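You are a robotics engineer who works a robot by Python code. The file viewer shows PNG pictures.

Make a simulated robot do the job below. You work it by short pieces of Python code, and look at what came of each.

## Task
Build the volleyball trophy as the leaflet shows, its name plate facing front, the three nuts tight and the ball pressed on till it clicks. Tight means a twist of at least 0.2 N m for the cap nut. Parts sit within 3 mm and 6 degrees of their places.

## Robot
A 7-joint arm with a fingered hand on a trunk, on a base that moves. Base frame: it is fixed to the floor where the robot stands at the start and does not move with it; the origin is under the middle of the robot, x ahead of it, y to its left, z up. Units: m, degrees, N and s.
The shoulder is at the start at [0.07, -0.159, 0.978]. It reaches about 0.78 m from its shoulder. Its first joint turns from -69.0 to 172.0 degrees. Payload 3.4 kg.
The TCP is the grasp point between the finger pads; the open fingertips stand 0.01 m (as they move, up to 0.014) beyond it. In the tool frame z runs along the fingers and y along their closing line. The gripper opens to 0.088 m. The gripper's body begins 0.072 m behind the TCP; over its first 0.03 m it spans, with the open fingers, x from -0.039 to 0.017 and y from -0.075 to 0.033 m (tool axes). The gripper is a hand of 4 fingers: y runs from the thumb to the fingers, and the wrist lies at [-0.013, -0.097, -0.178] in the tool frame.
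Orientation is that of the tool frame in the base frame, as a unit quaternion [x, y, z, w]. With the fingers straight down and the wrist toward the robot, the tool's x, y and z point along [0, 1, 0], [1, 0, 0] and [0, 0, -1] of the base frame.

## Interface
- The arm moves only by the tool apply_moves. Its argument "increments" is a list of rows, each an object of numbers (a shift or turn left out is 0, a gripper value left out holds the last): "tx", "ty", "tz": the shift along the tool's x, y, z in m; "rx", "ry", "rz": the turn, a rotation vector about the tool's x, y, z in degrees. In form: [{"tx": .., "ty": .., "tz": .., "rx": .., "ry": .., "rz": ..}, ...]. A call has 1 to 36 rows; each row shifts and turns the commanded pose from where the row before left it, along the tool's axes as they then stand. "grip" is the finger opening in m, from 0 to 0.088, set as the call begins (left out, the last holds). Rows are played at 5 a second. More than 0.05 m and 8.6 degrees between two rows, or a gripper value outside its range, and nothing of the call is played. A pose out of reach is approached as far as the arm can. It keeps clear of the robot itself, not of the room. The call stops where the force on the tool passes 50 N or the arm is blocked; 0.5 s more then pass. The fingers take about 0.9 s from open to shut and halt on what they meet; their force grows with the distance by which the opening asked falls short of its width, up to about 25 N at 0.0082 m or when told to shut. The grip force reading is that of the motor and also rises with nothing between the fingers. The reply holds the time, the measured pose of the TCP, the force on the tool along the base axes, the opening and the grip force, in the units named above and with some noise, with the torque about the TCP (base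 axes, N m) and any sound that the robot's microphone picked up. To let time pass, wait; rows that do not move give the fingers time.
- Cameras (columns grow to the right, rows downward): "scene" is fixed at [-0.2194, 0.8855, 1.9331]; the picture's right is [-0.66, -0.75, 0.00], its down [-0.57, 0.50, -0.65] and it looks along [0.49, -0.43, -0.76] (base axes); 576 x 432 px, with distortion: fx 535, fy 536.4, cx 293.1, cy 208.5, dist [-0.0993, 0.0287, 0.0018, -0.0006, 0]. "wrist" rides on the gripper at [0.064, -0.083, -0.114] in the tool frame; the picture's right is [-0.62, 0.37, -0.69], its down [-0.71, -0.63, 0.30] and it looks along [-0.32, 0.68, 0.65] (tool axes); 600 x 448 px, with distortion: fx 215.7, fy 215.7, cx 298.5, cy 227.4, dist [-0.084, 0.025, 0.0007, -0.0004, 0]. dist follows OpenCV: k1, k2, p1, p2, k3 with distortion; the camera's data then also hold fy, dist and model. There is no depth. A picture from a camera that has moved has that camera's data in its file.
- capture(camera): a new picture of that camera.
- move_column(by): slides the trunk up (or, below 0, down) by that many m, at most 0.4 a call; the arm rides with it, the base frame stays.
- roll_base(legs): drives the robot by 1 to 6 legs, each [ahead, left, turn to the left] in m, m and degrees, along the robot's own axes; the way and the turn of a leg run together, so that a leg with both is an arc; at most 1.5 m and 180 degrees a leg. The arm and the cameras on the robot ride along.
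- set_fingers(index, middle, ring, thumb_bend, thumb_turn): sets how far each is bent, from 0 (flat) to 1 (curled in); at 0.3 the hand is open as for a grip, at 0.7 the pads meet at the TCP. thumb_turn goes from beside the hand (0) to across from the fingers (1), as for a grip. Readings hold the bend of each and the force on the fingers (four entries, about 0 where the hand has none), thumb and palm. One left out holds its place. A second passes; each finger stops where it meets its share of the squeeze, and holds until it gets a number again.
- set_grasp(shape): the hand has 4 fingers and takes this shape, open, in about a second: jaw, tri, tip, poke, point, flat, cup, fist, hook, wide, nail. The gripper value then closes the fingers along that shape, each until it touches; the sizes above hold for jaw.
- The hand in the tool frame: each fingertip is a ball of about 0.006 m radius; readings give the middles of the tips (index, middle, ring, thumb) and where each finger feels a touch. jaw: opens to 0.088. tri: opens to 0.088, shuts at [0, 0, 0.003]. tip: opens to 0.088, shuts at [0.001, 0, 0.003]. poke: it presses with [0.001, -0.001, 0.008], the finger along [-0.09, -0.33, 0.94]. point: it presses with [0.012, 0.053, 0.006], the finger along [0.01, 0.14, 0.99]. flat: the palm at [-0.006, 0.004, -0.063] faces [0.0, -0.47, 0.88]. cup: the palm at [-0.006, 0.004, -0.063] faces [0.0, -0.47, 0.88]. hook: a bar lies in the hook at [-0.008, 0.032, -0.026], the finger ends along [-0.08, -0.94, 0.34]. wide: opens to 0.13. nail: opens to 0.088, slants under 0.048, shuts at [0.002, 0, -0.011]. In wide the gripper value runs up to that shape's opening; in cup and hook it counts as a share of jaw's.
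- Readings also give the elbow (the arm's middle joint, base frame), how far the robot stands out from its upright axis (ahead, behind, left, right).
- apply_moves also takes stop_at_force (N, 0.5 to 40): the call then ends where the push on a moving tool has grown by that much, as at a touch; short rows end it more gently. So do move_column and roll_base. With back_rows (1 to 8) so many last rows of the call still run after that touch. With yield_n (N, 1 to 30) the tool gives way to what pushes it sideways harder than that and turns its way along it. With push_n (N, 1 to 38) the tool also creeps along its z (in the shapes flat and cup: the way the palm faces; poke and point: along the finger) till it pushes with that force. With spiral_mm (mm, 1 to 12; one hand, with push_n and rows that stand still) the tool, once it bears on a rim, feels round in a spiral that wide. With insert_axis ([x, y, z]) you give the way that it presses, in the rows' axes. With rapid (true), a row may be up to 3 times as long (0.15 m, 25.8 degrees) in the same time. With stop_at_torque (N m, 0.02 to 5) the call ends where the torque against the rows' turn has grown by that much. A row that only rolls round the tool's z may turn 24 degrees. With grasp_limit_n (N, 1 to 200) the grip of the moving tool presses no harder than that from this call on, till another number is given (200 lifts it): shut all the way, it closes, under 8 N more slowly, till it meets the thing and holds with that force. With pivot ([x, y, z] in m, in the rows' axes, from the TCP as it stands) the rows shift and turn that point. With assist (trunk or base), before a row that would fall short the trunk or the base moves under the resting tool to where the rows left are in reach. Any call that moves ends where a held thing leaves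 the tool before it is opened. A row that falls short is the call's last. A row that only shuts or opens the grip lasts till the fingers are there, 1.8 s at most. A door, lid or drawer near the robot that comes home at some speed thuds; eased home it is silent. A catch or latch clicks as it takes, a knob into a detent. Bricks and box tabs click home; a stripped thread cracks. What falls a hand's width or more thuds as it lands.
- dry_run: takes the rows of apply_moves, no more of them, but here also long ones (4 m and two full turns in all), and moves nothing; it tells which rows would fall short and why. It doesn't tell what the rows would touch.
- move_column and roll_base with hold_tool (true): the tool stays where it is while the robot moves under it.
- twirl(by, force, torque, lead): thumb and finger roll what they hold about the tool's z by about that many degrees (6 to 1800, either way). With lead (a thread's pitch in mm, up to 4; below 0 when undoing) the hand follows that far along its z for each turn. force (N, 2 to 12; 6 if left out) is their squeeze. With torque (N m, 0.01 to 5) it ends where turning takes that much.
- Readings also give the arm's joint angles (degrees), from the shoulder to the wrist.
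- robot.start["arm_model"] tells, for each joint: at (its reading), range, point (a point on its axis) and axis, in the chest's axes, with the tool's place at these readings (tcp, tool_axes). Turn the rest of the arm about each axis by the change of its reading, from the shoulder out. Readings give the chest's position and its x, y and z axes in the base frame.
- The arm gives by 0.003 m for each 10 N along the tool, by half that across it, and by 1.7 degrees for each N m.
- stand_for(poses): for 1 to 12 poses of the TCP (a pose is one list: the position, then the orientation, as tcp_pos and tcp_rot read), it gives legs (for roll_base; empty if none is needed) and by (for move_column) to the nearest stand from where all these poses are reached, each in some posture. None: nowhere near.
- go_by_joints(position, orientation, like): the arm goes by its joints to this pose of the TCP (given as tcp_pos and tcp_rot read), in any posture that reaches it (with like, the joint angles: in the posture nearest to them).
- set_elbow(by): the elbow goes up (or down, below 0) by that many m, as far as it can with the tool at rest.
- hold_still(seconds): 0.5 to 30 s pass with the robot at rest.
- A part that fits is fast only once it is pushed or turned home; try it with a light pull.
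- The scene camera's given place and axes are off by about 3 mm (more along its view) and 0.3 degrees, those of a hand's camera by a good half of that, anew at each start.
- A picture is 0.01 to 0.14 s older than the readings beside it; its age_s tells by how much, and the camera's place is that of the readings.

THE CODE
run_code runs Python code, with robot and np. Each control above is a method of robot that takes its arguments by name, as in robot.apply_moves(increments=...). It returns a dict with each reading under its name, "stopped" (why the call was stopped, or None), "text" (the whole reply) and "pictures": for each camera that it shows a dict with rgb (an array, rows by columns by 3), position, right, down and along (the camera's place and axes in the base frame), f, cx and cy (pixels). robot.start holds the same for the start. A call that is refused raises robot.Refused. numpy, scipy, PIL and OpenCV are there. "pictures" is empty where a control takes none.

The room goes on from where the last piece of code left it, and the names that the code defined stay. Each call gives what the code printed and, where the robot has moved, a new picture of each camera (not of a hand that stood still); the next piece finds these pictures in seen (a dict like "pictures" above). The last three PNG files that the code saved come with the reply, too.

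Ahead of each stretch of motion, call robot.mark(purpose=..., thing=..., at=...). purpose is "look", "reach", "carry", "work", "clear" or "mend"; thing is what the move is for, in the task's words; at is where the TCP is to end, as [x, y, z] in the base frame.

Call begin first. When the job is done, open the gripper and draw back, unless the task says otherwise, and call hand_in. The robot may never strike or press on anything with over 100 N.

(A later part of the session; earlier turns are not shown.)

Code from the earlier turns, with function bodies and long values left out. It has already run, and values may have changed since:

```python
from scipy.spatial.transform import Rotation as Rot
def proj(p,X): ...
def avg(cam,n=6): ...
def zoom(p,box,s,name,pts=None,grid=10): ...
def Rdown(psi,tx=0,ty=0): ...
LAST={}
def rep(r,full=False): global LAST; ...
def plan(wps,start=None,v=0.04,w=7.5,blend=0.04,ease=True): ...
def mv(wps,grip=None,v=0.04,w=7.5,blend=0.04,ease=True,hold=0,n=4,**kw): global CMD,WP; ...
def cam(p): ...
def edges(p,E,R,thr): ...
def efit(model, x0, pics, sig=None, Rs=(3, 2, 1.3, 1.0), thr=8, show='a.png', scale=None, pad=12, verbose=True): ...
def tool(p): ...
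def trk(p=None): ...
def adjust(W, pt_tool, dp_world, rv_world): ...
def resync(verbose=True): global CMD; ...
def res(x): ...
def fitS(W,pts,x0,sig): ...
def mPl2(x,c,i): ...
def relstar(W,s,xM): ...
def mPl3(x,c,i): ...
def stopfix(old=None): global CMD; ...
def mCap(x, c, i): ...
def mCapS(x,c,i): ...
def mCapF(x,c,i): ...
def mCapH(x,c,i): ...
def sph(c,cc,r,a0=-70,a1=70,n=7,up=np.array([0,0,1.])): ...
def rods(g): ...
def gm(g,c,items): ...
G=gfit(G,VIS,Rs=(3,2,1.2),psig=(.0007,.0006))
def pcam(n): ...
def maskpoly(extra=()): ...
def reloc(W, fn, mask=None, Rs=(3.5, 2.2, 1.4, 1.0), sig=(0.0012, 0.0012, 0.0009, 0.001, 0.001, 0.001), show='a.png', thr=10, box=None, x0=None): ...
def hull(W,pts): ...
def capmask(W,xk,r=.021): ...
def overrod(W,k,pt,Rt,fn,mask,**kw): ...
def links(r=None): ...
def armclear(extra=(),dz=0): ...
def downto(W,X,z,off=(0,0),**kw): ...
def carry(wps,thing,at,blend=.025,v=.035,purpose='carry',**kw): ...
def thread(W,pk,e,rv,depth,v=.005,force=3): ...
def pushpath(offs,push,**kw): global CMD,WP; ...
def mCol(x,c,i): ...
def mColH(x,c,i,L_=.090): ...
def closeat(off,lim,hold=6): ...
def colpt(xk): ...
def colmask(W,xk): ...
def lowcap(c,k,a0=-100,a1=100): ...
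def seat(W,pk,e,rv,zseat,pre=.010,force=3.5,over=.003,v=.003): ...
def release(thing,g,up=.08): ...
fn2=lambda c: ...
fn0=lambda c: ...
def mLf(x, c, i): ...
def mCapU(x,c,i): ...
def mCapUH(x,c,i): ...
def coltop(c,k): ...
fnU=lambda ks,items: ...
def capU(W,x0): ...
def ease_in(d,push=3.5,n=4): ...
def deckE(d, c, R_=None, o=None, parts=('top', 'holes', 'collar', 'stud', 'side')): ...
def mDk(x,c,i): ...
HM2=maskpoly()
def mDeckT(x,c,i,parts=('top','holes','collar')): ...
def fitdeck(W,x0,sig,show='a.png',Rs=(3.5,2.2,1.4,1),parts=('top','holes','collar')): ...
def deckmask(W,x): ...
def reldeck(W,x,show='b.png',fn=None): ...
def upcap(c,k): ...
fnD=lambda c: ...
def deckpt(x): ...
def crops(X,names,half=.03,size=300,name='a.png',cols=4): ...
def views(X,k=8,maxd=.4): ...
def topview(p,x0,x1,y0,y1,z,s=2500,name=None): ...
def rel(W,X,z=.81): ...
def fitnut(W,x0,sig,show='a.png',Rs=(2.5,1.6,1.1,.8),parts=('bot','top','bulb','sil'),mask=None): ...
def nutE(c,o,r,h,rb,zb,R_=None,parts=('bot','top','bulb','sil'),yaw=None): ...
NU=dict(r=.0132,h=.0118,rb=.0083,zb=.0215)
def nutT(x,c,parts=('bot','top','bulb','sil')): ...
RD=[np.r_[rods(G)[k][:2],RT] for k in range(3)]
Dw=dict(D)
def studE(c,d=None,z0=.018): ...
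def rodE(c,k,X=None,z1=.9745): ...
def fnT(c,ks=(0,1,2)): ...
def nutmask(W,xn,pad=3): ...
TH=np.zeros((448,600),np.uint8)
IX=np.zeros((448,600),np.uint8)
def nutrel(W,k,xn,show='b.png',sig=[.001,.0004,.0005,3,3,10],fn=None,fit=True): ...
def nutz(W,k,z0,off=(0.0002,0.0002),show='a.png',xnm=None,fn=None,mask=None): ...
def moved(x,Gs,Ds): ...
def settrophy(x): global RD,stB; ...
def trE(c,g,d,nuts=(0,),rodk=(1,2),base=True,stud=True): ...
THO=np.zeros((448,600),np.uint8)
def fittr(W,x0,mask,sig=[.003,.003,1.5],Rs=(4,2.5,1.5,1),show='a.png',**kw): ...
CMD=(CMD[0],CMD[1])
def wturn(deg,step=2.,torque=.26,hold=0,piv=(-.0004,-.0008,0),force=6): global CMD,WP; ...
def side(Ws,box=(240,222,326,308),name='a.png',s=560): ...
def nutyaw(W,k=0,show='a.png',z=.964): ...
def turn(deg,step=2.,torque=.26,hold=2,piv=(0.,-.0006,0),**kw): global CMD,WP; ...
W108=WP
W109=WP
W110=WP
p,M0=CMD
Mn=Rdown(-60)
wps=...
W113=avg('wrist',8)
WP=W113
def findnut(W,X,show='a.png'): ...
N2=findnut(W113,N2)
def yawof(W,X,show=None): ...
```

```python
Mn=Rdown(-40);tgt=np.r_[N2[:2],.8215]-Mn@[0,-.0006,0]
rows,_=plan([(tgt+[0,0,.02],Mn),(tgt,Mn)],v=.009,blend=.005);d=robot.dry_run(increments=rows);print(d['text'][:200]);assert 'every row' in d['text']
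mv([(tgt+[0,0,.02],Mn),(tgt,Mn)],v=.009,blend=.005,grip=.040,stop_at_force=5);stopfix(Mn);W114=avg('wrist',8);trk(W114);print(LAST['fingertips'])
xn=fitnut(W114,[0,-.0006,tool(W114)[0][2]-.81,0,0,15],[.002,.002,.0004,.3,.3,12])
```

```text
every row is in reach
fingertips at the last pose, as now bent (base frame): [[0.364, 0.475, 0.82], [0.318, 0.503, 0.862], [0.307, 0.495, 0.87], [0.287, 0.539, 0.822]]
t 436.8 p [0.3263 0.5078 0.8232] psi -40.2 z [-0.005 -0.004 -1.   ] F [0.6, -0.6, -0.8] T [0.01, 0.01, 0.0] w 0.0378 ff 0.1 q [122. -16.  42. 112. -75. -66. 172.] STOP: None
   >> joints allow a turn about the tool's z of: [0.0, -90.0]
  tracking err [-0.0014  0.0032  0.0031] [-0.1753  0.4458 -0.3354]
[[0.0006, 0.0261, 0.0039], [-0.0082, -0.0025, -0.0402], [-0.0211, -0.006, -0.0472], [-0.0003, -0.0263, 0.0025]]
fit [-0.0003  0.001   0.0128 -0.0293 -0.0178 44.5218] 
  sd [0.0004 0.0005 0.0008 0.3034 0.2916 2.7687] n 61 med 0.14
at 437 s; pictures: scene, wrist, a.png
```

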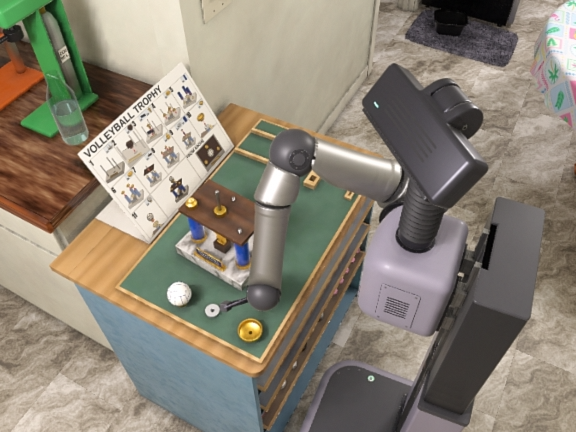

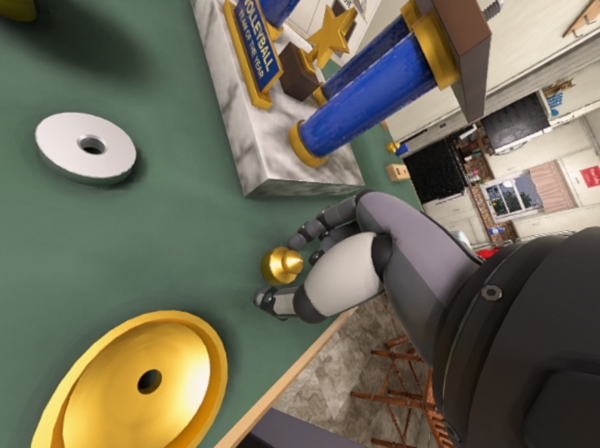

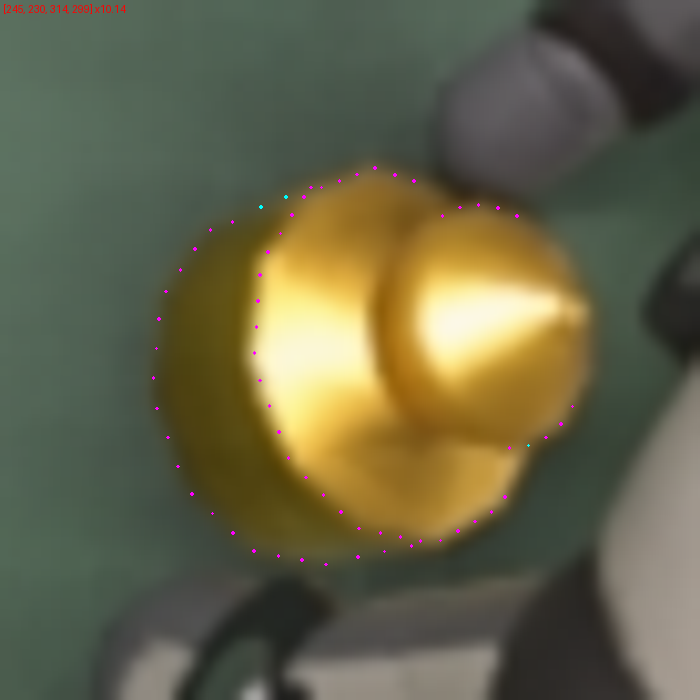

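```python
resync();p,M0=CMD;print(p)
mv([(p+M0@[-.0003,.0012,.0017],M0)],ease=False,hold=1);W115=avg('wrist',6);trk(W115)
xn=fitnut(W115,[0,-.0006,tool(W115)[0][2]-.81,0,0,15],[.002,.002,.0004,.3,.3,12],show=None)
if abs(xn[0])<.0018 and abs(xn[1]+.0006)<.0018 and xn[2]<.0125:
    W116=closeat([0,0,0],12,hold=5);zoom(W116,(240,222,326,308),8,'a.png')
```

```text
resync [-0.0012  0.0007  0.001 ] [-0.071   0.4193 -0.2373] res 0.001
[0.3251 0.5071 0.8225]
t 437.4 p [0.3252 0.5068 0.8228] psi -40.2 z [-0.005 -0.004 -1.   ] F [0.8, 1.3, 0.7] T [-0.02, 0.02, 0.01] w 0.0378 ff 0.1 q [122. -17.  42. 112. -75. -66. 172.] STOP: None
   >> joints allow a turn about the tool's z of: [0.0, -90.0]
  tracking err [0.0005 0.0001 0.0011] [-0.1554 -0.0409 -0.0339]
fit [ 0.0003  0.0002  0.0111 -0.0634 -0.0171 14.3832] 
  sd [0.0004 0.0006 0.0009 0.3639 0.2888 2.4807] n 60 med 0.12
t 439.6 p [0.3253 0.5073 0.8226] psi -40.2 z [-0.005 -0.004 -1.   ] F [0.4, 0.1, 0.2] T [-0.01, 0.0, -0.02] w 0.0209 ff 12.4 q [122. -17.  42. 112. -75. -66. 172.] STOP: None
   >> mean force: [-0.05, -0.08, 0.26]
   >> touch: [[0.0007, 0.0109, 0.0027], -, -, [-0.0003, -0.0125, 0.0014]]
   >> joints allow a turn about the tool's z of: [0.0, -90.0]
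   [[-0.0004, 0.0147, 0.0034], [-0.0072, -0.0026, -0.0472], [-0.0215, -0.0043, -0.0536], [-0.0006, -0.0172, 0.0025]] [10.7, 0.0, 0.1, 0.0, 10.5, 0.0]
at 440 s; pictures: scene, wrist, a.png
```

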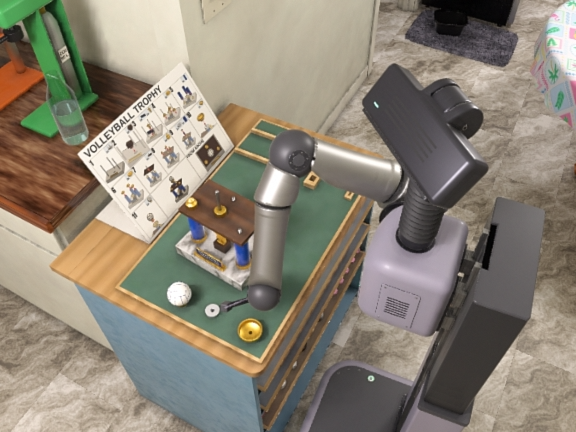

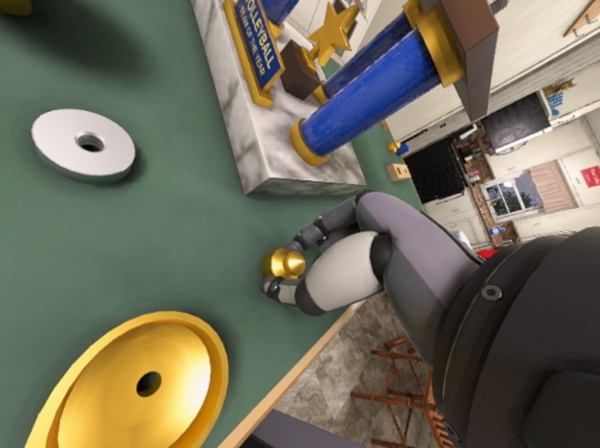

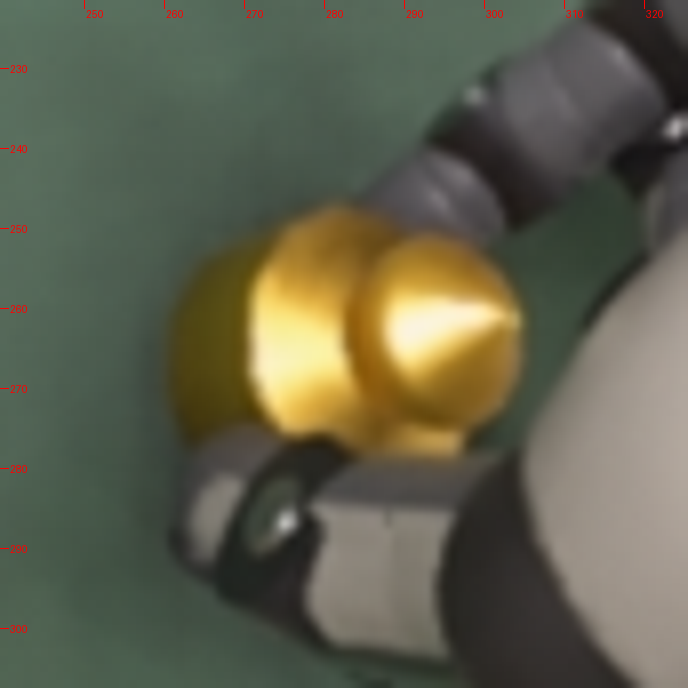

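```python
p,M0=CMD;k=1
for psi in (-20,-10,0,10):
    Mr=Rdown(psi)
    wps=[(p+[0,0,.09],Rdown(-35)),([p[0]+.012,p[1],1.012],Rdown((psi-30)/2)),([RD[k][0],RD[k][1],1.02],Mr),([RD[k][0],RD[k][1],1.003],Mr)]
    rows,_=plan(wps+[([RD[k][0],RD[k][1],.974],Mr),([RD[k][0],RD[k][1],.974],Rdown(psi-60))],blend=.015,v=.03);d=robot.dry_run(increments=rows);print(psi,d['text'][:150])
    if 'every row' in d['text']: break
W117=carry(wps,'cap nut 2',[RD[k][0],RD[k][1],.978],blend=.015,v=.03);W117=avg('wrist',8)
def fnT(c,ks=(1,2),nuts=(0,)): return trE(c,G,Dw,nuts=nuts,rodk=ks,base=False)
xn,e,rv=nutrel(W117,k,np.array([-.0002,-.001,.0113,0,0,14]))
```

```text
-20 every row is in reach
fingertips at the last pose, as now bent (base frame): [[0.427, 0.471, 0.971], [0.417, 0.487, 1.022], [0.403, 0.487, 1.027], [0.
t 442.5 p [0.4231 0.4848 1.0047] psi -20.0 z [ 0.004 -0.002 -1.   ] F [0.6, 0.1, -0.6] T [-0.01, 0.02, 0.0] w 0.0209 ff 12.0 q [144.  15.  48. 120. -80. -74. 131.] STOP: None
   >> touch: [[-0.0004, 0.0117, 0.003], -, -, [-0.0008, -0.0135, 0.0012]]
   >> joints allow a turn about the tool's z of: [100.0, -280.0]
  tracking err [-0.001   0.0002  0.0018] [-0.1293 -0.1046  0.179 ]
   [[-0.0004, 0.0147, 0.0034], [-0.0067, -0.0016, -0.0493], [-0.0217, -0.0038, -0.0549], [-0.0006, -0.0172, 0.0025]] [10.6, 0.0, 0.0, 0.1, 10.4, 0.0]
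fit [-0.0001 -0.001   0.0105  0.4032  1.0372 18.8692] 
  sd [0.0003 0.0004 0.0007 1.3276 1.109  3.476 ] n 38 med 0.14
  reloc [-0.0001 -0.0015  0.0001 -0.0005 -0.0001 -0.    ] sd [0.0002 0.0002 0.0003] n 105 / 174 med 0.19
  nut bottom rel tip [-0.002  -0.0011  0.0183] tilt [ 0.9538 -0.0835  0.    ] tcp z 1.0049
at 442 s; pictures: scene, wrist, a.png, b.png
```

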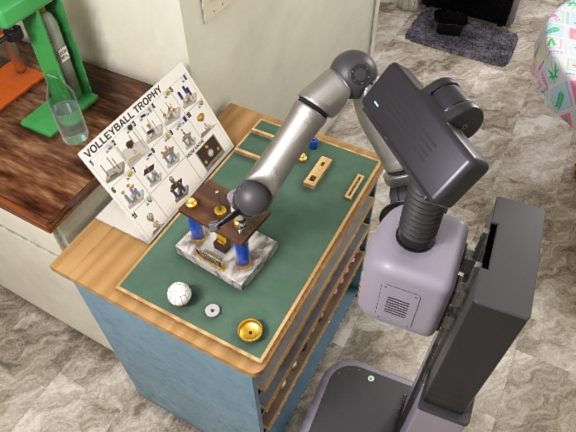

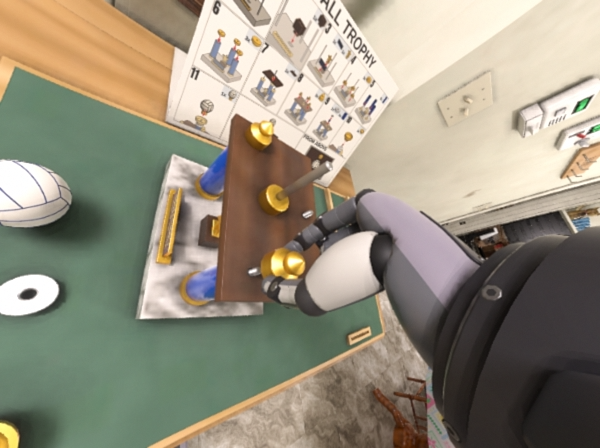

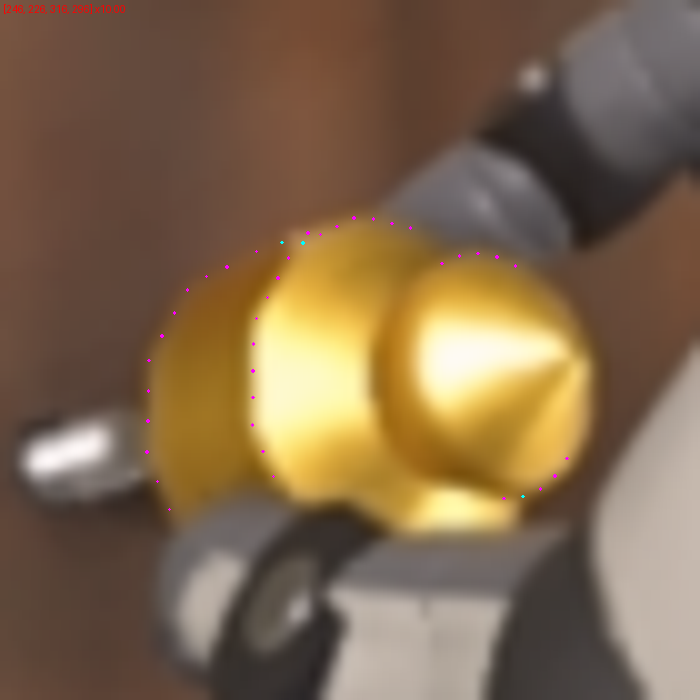

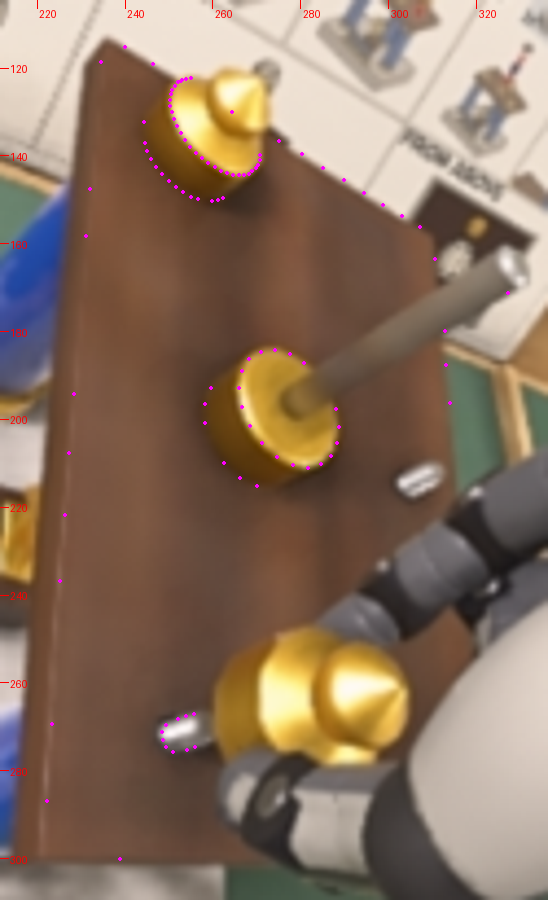

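```python
m=(HM2>0)|(TH>0)|(IX>0)|(nutmask(W117,xn)>0)
c=cam(W117)
def keepf(c,E,mask):
    uv=proj(c,E[:,:3]);cz=(E[:,:3]-c['position'])@c['along']
    return (cz>.02)&(uv[:,0]>4)&(uv[:,0]<595)&(uv[:,1]>4)&(uv[:,1]<443)&(mask[np.clip(uv[:,1],0,447).astype(int),np.clip(uv[:,0],0,599).astype(int)]==0)
def fitdw(W,mask,show='a.png'):
    c=cam(W)
    def f(x,c,i):
        d=dict(Dw);d['x']+=x[0];d['y']+=x[1];d['z']+=x[2];d['yaw']+=x[3];return np.vstack([deckE(d,c,parts=('top','collar')),studE(c,d)])
    kp=keepf(c,f(np.zeros(4),c,0),mask)
    return efit(lambda x,c,i:f(x,c,i)[kp],np.zeros(4),[W],[.002,.002,.001,1.5],Rs=(4,2.5,1.5,1),thr=6,show=show)
xd=fitdw(W117,m)
def fitrod(W,k,dz,mask,show='b.png',x0=(0,0)):
    c=cam(W)
    def f(x,c,i):
        X=RD[k]+[x[0],x[1],0];E=rodE(c,k,X);E[:,2]+=dz;return E
    kp=keepf(c,f(np.array(x0),c,0),mask)
    return efit(lambda x,c,i:f(x,c,i)[kp],x0,[W],[.002,.002],Rs=(2.5,1.5,1),thr=6,show=show)
xr=fitrod(W117,1,xd[2],nutmask(W117,xn,1)>0,x0=xd[:2]);xr2=fitrod(W117,2,xd[2],nutmask(W117,xn,1)>0,x0=xd[:2],show='c.png')
tp,tM=tool(W117);print('nut-rod',tp+tM@xn[:3]-RD[1]-np.r_[xr,xd[2]])
```

```text
fit [ 0.0002  0.0017 -0.0005 -0.482 ] 
  sd [0.0004 0.0003 0.0004 0.208 ] n 64 med 0.16
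fit [0.0001 0.0013] 
  sd [0.0003 0.0004] n 12 med 0.16
fit [0.0006 0.0004] 
  sd [0.0007 0.0006] n 13 med 0.15
nut-rod [-0.0021 -0.0008  0.0187]
at 442 s; pictures: a.png, b.png, c.png
```

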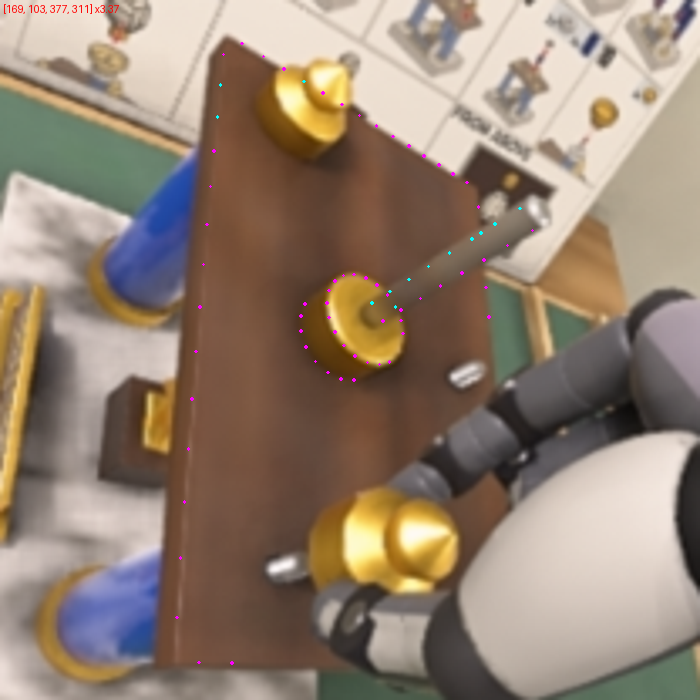

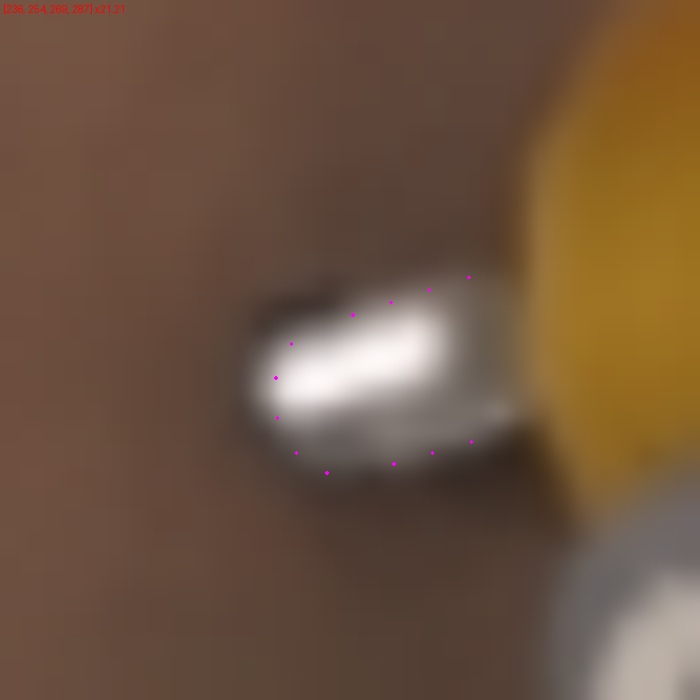

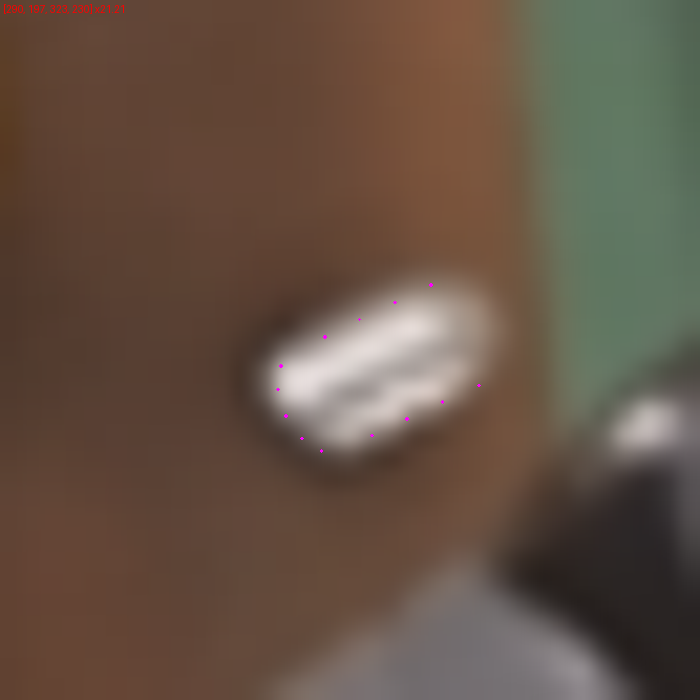

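```python
Dw['y']+=.0005;Dw['yaw']-=.45
e=np.array([-.0021,-.001,.0185])
p1,M1=adjust(W117,xn[:3],np.array([-e[0],-e[1],.004-e[2]]),np.array([-.5,.05,0]))
mv([(p1,M1),(p1+[0,0,-.0145],M1)],v=.0025,blend=.001,ease=False,stop_at_force=2.5);stopfix(M1)
W118=avg('wrist',8);print(LAST['finger forces']);xn,e,rv=nutrel(W118,1,xn)
```

```text
t 445.6 p [0.4251 0.4875 0.9781] psi -20.0 z [ 0.007 -0.003 -1.   ] F [-1.1, 1.1, 0.6] T [0.01, -0.02, 0.0] w 0.0205 ff 11.8 q [141.  13.  46. 120. -84. -72. 134.] STOP: stopped in row 12: the force on the tool changed by as much as was asked; the commanded pose now lies on the row's line, as far along as the tool got
   >> touch: [[-0.0003, 0.0117, 0.0025], -, -, [0.0002, -0.014, 0.002]]
   >> joints allow a turn about the tool's z of: [100.0, -80.0]
   >> stopped in row 12: the force on the tool changed by as much as was asked; the commanded pose now lies on the row's line, as far along as the tool got
  resync [ 0.0017 -0.0006 -0.0003] [ 0.0524 -0.3838 -0.1315] res 0.0011
[10.3, 0.0, 0.1, 0.1, 11.9, 0.0]
fit [-0.0001 -0.001   0.0104 -0.7662  0.2443 18.1739] 
  sd [0.0003 0.0003 0.0004 1.1185 0.9494 3.2185] n 37 med 0.11
  reloc [ 0.0012  0.0003  0.0007 -0.0002 -0.0007 -0.0003] sd [0.0004 0.0002 0.0004] n 93 / 174 med 0.21
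  nut bottom rel tip [ 0.0014  0.0005 -0.0084] tilt [-0.1904 -0.9613  0.    ] tcp z 0.9782
at 446 s; pictures: scene, wrist, a.png, b.png
```

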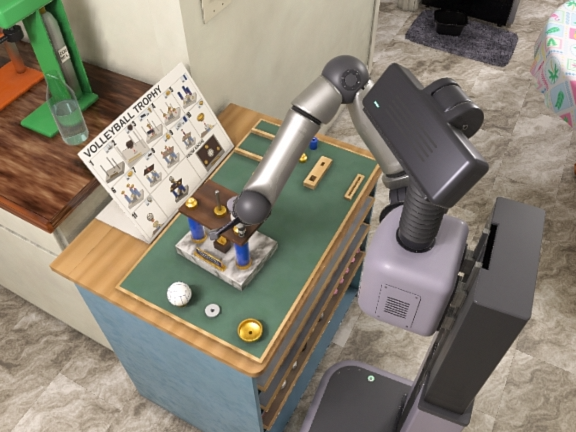

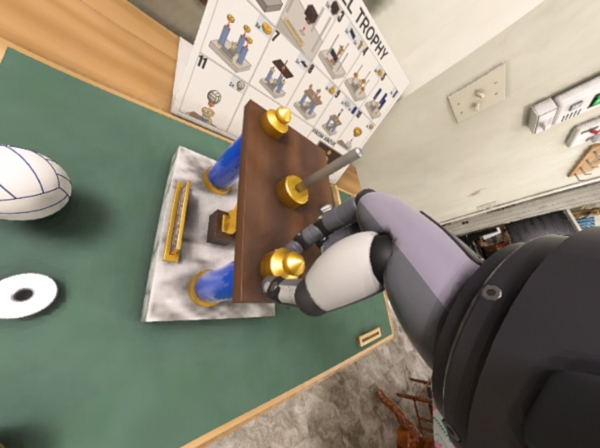

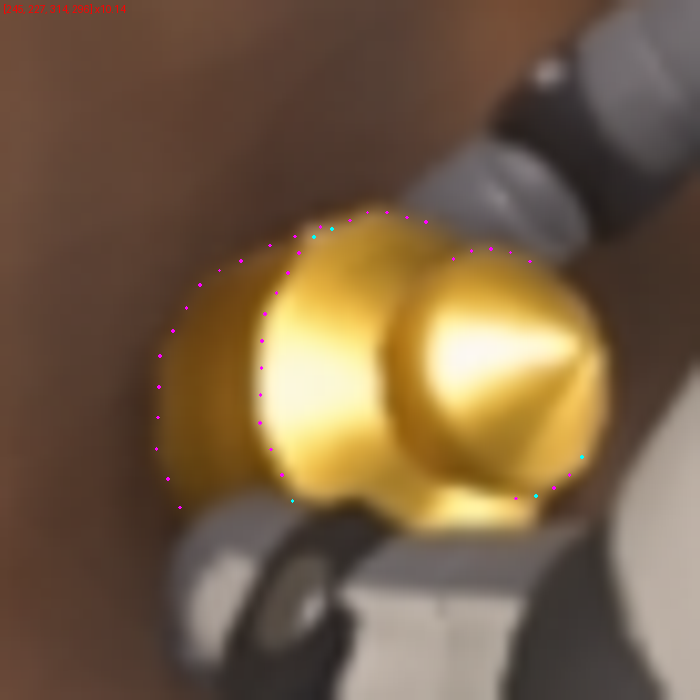

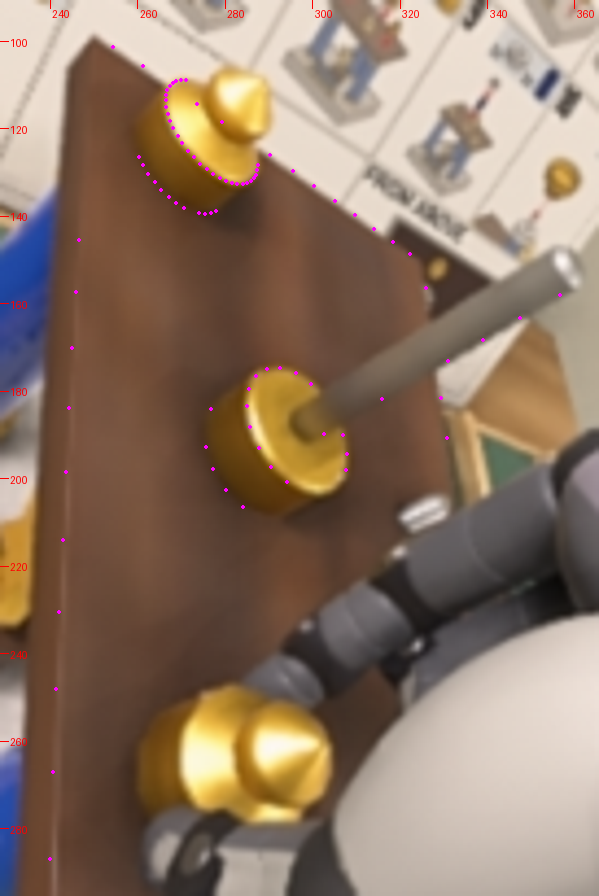

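```python
robot.mark(purpose='work',thing='cap nut 2',at=[float(RD[1][0]),float(RD[1][1]),.975])
r=rep(robot.twirl(by=1200,force=7,lead=.7),full=True)
W119=avg('wrist',8);WP=W119
fn1=lambda c:fnT(c,ks=(2,))
for W in (W118,W119): o_=nutz(W,1,.967,off=(.0008,.0003),fn=fn1)
```

```text
time: 504.9
tcp_pos: [0.4252, 0.4871, 0.9755]
tcp_rot: [0.818, 0.575, -0.003, 0.003]
contact_force: [0.3, 0.0, 0.0]
ft_torque: [0.02, 0.01, 0.01]
gripper_width: 0.0286
finger_force: 0.0
shape: tip
bend: [0.58, 0.96, 0.98, 0.57, 1.0]
finger forces: [0.1, 0.0, 0.1, 0.0, 0.0, 0.0]
fingertips: [[-0.0004, 0.0193, 0.0034], [-0.0072, -0.002, -0.0421], [-0.021, -0.005, -0.0494], [0.0002, -0.0224, 0.0026]]
joint angles: [140.7, 12.8, 45.8, 119.6, -83.2, -72.1, 133.9]
elbow: [0.3383, 0.2744, 1.3289]
trunk travel left (down, up): [-0.75, 0.09]
robot x, y, heading: [0.0168, 0.3418, 26.0]
stands out: [0.47, 0.239, 0.253, 0.27]
chest position: [0.0148, 0.3405, 1.1281]
chest axes: [[0.8988, 0.4383, -0.0005], [-0.4383, 0.8988, 0.0006], [0.0007, -0.0004, 1.0]]
fingers rolled: 1173.0
strokes: 30
  reloc [ 0.0012  0.0003  0.0007 -0.0002 -0.0007 -0.0003] sd [0.0004 0.0002 0.0004] n 93 / 161 med 0.21
  nut bottom over deck [(np.float64(3.6), np.float64(23.9)), (np.float64(3.58), np.float64(22.4))] tcp z 0.9782
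  reloc [ 0.0006 -0.001   0.0005 -0.0003 -0.0003  0.0001] sd [0.0004 0.0002 0.0004] n 97 / 161 med 0.16
  nut bottom over deck [(np.float64(-0.02), np.float64(2.9)), (np.float64(-0.02), np.float64(2.9))] tcp z 0.9759
at 505 s; pictures: scene, wrist, a.png
```

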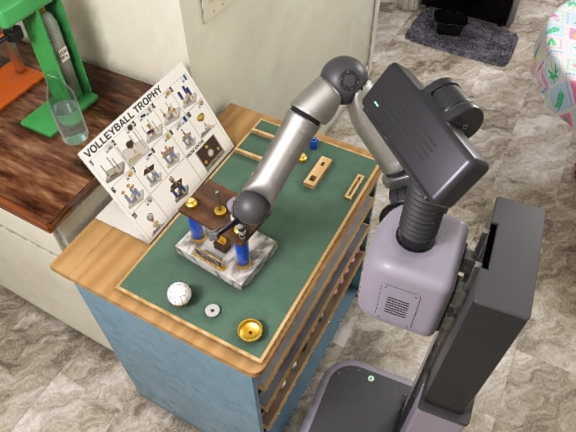

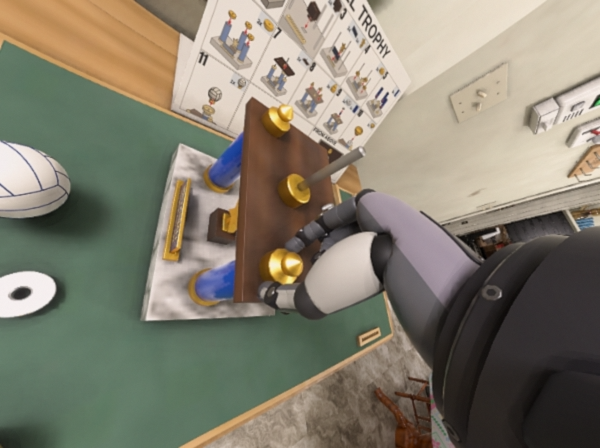

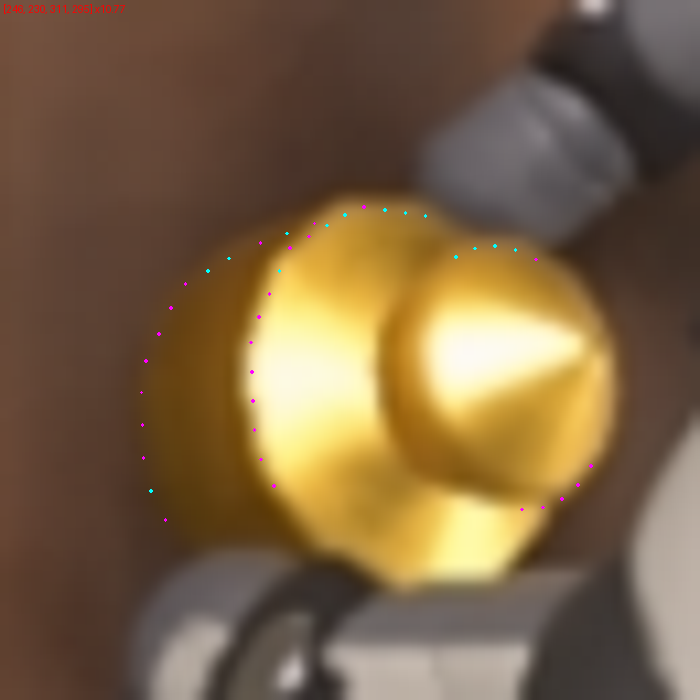

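```python
r=rep(robot.apply_moves(increments=[{'tx':0.}],grasp_limit_n=200));print(r['finger forces'])
r=rep(robot.twirl(by=900,force=7,torque=.27,lead=.3),full=True)
W120=avg('wrist',8);WP=W120
o_=nutz(W120,1,.965,off=(.0012,.0003),fn=fn1)
```

```text
t 505.2 p [0.4252 0.487  0.9754] psi -19.8 z [-0.001 -0.008 -1.   ] F [0.2, 0.3, -0.9] T [0.0, 0.0, 0.01] w 0.0296 ff 0.1 q [141.  13.  46. 120. -83. -72. 134.] STOP: None
   >> mean force: [-0.2, 0.05, -0.17]
   >> joints allow a turn about the tool's z of: [100.0, -80.0]
[0.0, 0.1, 0.0, 0.1, 0.1, 0.1]
time: 576.5
tcp_pos: [0.4192, 0.4839, 0.9739]
tcp_rot: [0.681, 0.732, -0.001, 0.006]
contact_force: [1.0, 0.3, -0.2]
mean force: [0.09, -0.36, -0.22]
ft_torque: [0.02, -0.01, -0.03]
gripper_width: 0.0338
finger_force: 0.1
shape: tip
bend: [0.53, 0.93, 0.95, 0.54, 1.0]
finger forces: [0.8, 0.1, 0.1, 0.0, 0.0, 0.1]
fingertips: [[-0.0003, 0.0231, 0.0037], [-0.0072, -0.0046, -0.0402], [-0.021, -0.0067, -0.0467], [-0.0005, -0.0224, 0.0024]]
touch: [[0.0015, 0.0194, 0.0032], -, -, -]
joint angles: [116.5, 36.3, 69.7, 129.5, -110.4, -88.8, 114.4]
elbow: [0.4064, 0.196, 1.2262]
trunk travel left (down, up): [-0.75, 0.09]
robot x, y, heading: [0.0168, 0.3419, 26.0]
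stands out: [0.47, 0.239, 0.253, 0.372]
chest position: [0.0152, 0.3403, 1.1279]
chest axes: [[0.8988, 0.4383, -0.0007], [-0.4383, 0.8988, 0.001], [0.001, -0.0006, 1.0]]
fingers rolled: 740.0
strokes: 20
  reloc [ 0.0007 -0.0006  0.0007 -0.0001 -0.0006 -0.0005] sd [0.0003 0.0003 0.0003] n 68 / 161 med 0.19
  nut bottom over deck [(np.float64(-1.23), np.float64(8.9)), (np.float64(-1.25), np.float64(17.2))] tcp z 0.9752
at 577 s; pictures: scene, wrist, a.png
```

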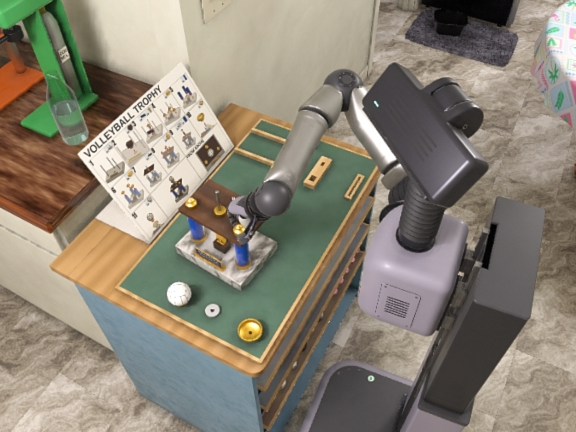

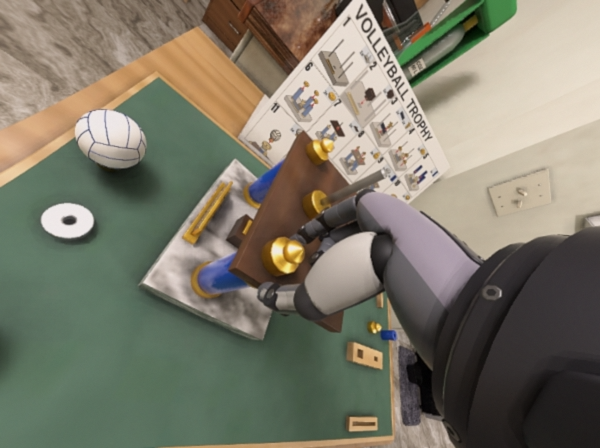

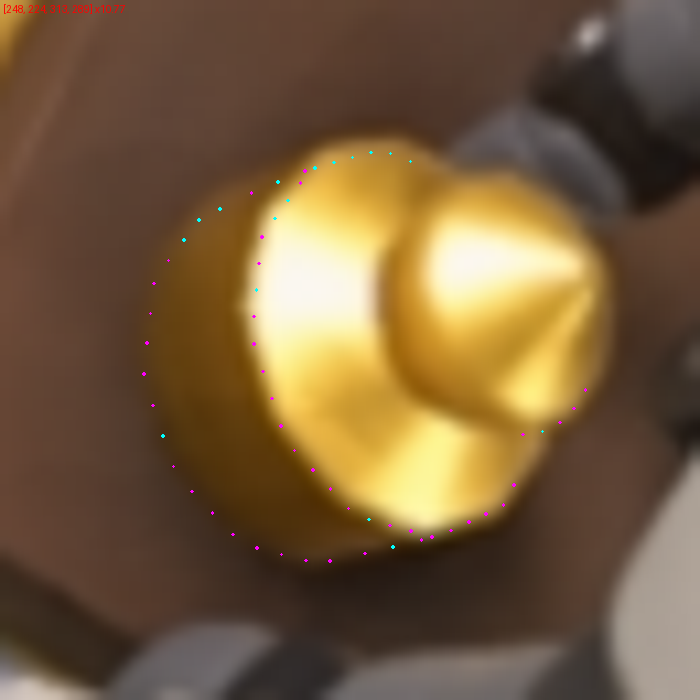

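```python
M=Rot.from_quat(LAST['tcp_rot']).as_matrix();CMD=(np.array(LAST['tcp_pos']),Rdown(np.degrees(np.arctan2(M[1,1],M[0,1]))));resync();p,M0=CMD;print(p)
Mr=Rdown(0)
W121=carry([([RD[1][0],RD[1][1]+.0005,.985],Mr),([RD[1][0],RD[1][1]+.0005,1.008],Mr)],'cap nut 2',[RD[1][0],RD[1][1],.975],blend=.004,v=.015,purpose='reach')
r=rep(robot.set_grasp(shape='tri'));W122=avg('wrist',8);WP=W122
x=fittr(W122,[0,0,0],(HM2>0)|(THO>0),nuts=(0,1),rodk=(),Rs=(4,2.5,1.5,1))
xq=efit(lambda x,c,i:nutE(c,[x[0],x[1],x[2]],NU['r'],NU['h'],NU['rb'],NU['zb']),[RD[1][0]+x[0],RD[1][1]+x[1],.964],[W122],[.001,.001,.0002],Rs=(2.5,1.3,.8),show='b.png')
```

```text
resync [-0.0002  0.0004  0.0003] [-0.7603 -0.0691 -0.042 ] res 0.0014
[0.419  0.4843 0.9742]
t 577.7 p [0.4241 0.4851 1.0081] psi 0.1 z [ 0.004  0.004 -1.   ] F [0.5, -0.2, -0.1] T [-0.03, -0.03, 0.01] w 0.0337 ff 0.1 q [ 120.   36.   72.  126. -104.  -91.  114.] STOP: None
   >> joints allow a turn about the tool's z of: [120.0, -260.0]
  tracking err [-0.0006 -0.0005  0.0006] [ 0.2538 -0.0927  0.1504]
   [[0.0002, 0.0223, 0.0022], [-0.0072, -0.0046, -0.0402], [-0.021, -0.0067, -0.0467], [-0.0005, -0.0224, 0.0024]] [0.1, 0.0, 0.0, 0.1, 0.0, 0.0]
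t 578.6 p [0.4241 0.4851 1.0082] psi 0.1 z [ 0.004  0.004 -1.   ] F [0.4, -0.1, 0.7] T [0.01, -0.01, -0.03] w 0.0803 ff 0.0 q [ 120.   36.   72.  126. -104.  -91.  114.] STOP: None
fit [ 0.0004  0.0015 -0.449 ] 
  sd [0.0002 0.0001 0.119 ] n 126 med 0.27
fit [0.425  0.4879 0.964 ] 
  sd [0.0002 0.0002 0.0002] n 55 med 0.21
at 579 s; pictures: scene, wrist, a.png, b.png
```

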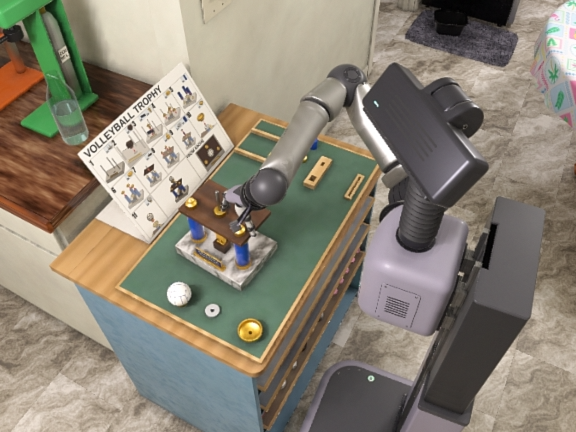

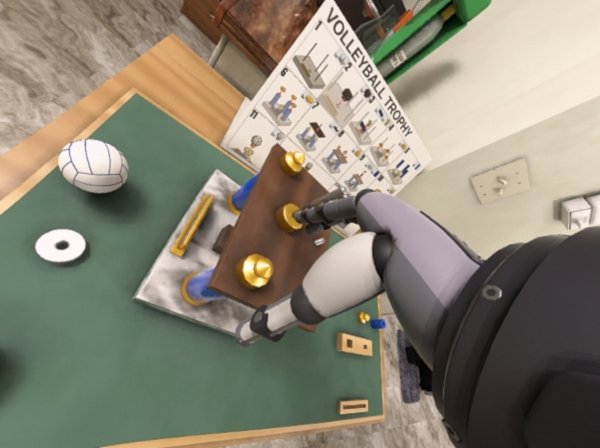

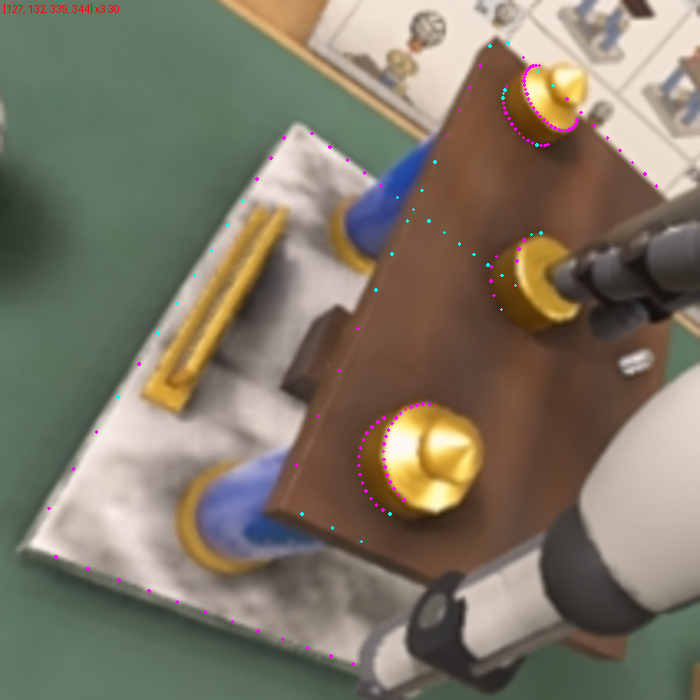

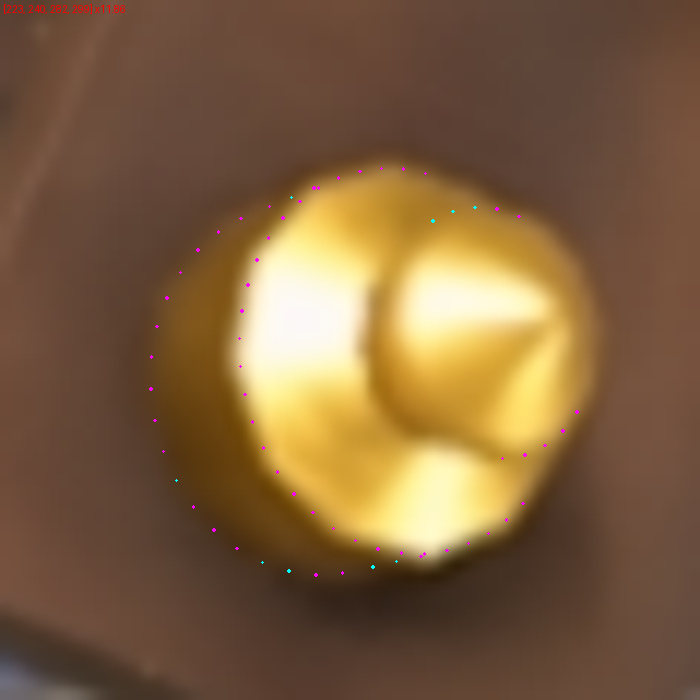

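```python
settrophy([x[0]*.7,x[1]*.7,x[2]*.7])
def triover(W,X,Mr,z=.9752):
    p,M0=CMD;tp,tM=tool(W);tgt=np.r_[X[:2],0]-Mr@[-.0002,-.0006,0]
    dz=np.array([0,0,z-(tp[2]+LAST['tcp_pos'][2])/2]);d=np.r_[(tgt-tp)[:2],0]
    mv([(p+d+dz*.4,Mr),(p+d+dz,Mr)],grip=.040,v=.008,blend=.003,stop_at_force=4);stopfix(Mr);W=avg('wrist',8);trk(W);print(LAST['fingertips'],LAST['finger forces'])
    xn=fitnut(W,[-.0002,-.0006,(tool(W)[0][2]+LAST['tcp_pos'][2])/2-.964,0,0,10],[.002,.002,.0004,.3,.3,12]);return W,xn
W123,xn=triover(W122,xq,Rdown(0))
```

```text
trophy 0.49974621801339925 0.4859226833995934 15.284843613149587 
 rods [[0.5637, 0.5252, 0.9761], [0.4247, 0.4872, 0.9761], [0.5126, 0.4389, 0.9761]] stud [0.4999 0.4874 0.964 ]
t 581.0 p [0.4265 0.4879 0.9755] psi 0.1 z [ 0.004  0.004 -1.   ] F [0.5, 0.0, -0.1] T [-0.01, -0.03, 0.01] w 0.04 ff 0.1 q [ 116.   35.   70.  127. -109.  -90.  117.] STOP: None
   >> joints allow a turn about the tool's z of: [70.0, -260.0]
  tracking err [-0.0004 -0.0007  0.0006] [ 0.2989 -0.0285  0.1977]
[[0.0071, 0.0256, 0.0031], [-0.0069, 0.0259, 0.0028], [-0.021, -0.0067, -0.0467], [0.0004, -0.0265, 0.0018]] [0.0, 0.0, 0.0, 0.0, 0.1, 0.0]
fit [-0.0002 -0.0016  0.0113 -0.0145 -0.0662 12.4641] 
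  sd [0.0003 0.0005 0.0007 0.2957 0.3794 2.7787] n 60 med 0.18
at 581 s; pictures: scene, wrist, a.png
```

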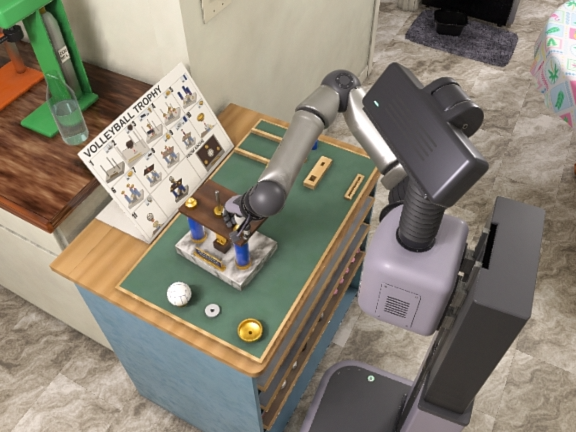

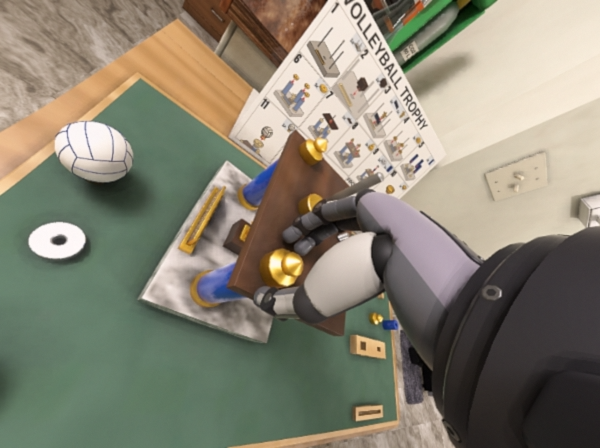

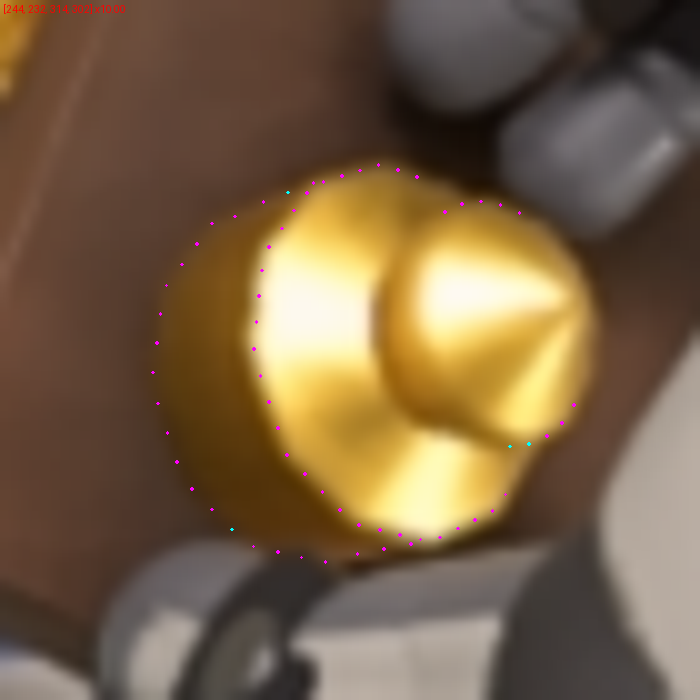

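```python
robot.mark(purpose='work',thing='cap nut 2',at=[float(RD[1][0]),float(RD[1][1]),.975])
p,M0=CMD
mv([(p+M0@[0,-.0009,.0005],M0)],grip=.0165,hold=5,ease=False);print(LAST['finger forces'],LAST['fingertips']);W124=WP
if np.linalg.norm(LAST['mean force'])<3:
    r=turn(16,step=2,torque=.12);W125=WP;side([W124,W125])
```

```text
t 582.8 p [0.4241 0.4879 0.9741] psi 0.2 z [ 0.004  0.004 -1.   ] F [-3.0, 1.4, -0.2] T [0.01, 0.0, 0.03] w 0.0215 ff 15.5 q [ 116.   35.   70.  127. -110.  -90.  117.] STOP: None
   >> mean force: [-1.38, 0.61, -0.28]
   >> touch: [[0.0048, 0.0119, 0.0018], [-0.0066, 0.0118, 0.0024], -, [-0.0005, -0.0131, -0.0001]]
   >> joints allow a turn about the tool's z of: [70.0, -260.0]
[6.2, 5.5, 0.0, 0.0, 13.6, 0.0] [[0.0066, 0.0153, 0.0028], [-0.0087, 0.015, 0.0017], [-0.0212, -0.0063, -0.0528], [0.0003, -0.0166, 0.0018]]
t 586.7 p [0.4243 0.4892 0.9735] psi -15.7 z [ 0.006  0.002 -1.   ] F [-0.3, 3.1, -0.3] T [-0.03, -0.01, 0.16] w 0.0206 ff 14.7 q [ 115.   29.   70.  122. -104.  -97.  131.] STOP: stopped in row 10: the torque grew by the amount asked; the commanded pose is now the measured one
   >> mean force: [-0.48, 3.29, 0.06]
   >> touch: [[0.0049, 0.0123, 0.0029], [-0.0062, 0.0131, 0.0012], -, [0.0, -0.0125, 0.0004]]
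   >> joints allow a turn about the tool's z of: [110.0, -280.0]
   >> stopped in row 10: the torque grew by the amount asked; the commanded pose is now the measured one
  resync [ 0.0012 -0.0014  0.0005] [ 0.0726 -0.6047 -0.194 ] res 0.0012
   [9.9, 5.3, 0.0, 0.0, 11.1, 0.0] [[0.0087, 0.0132, 0.0034], [-0.0083, 0.0161, 0.0021], [-0.0206, -0.0032, -0.0561], [0.0003, -0.0166, 0.0018]]
at 587 s; pictures: scene, wrist, a.png
```

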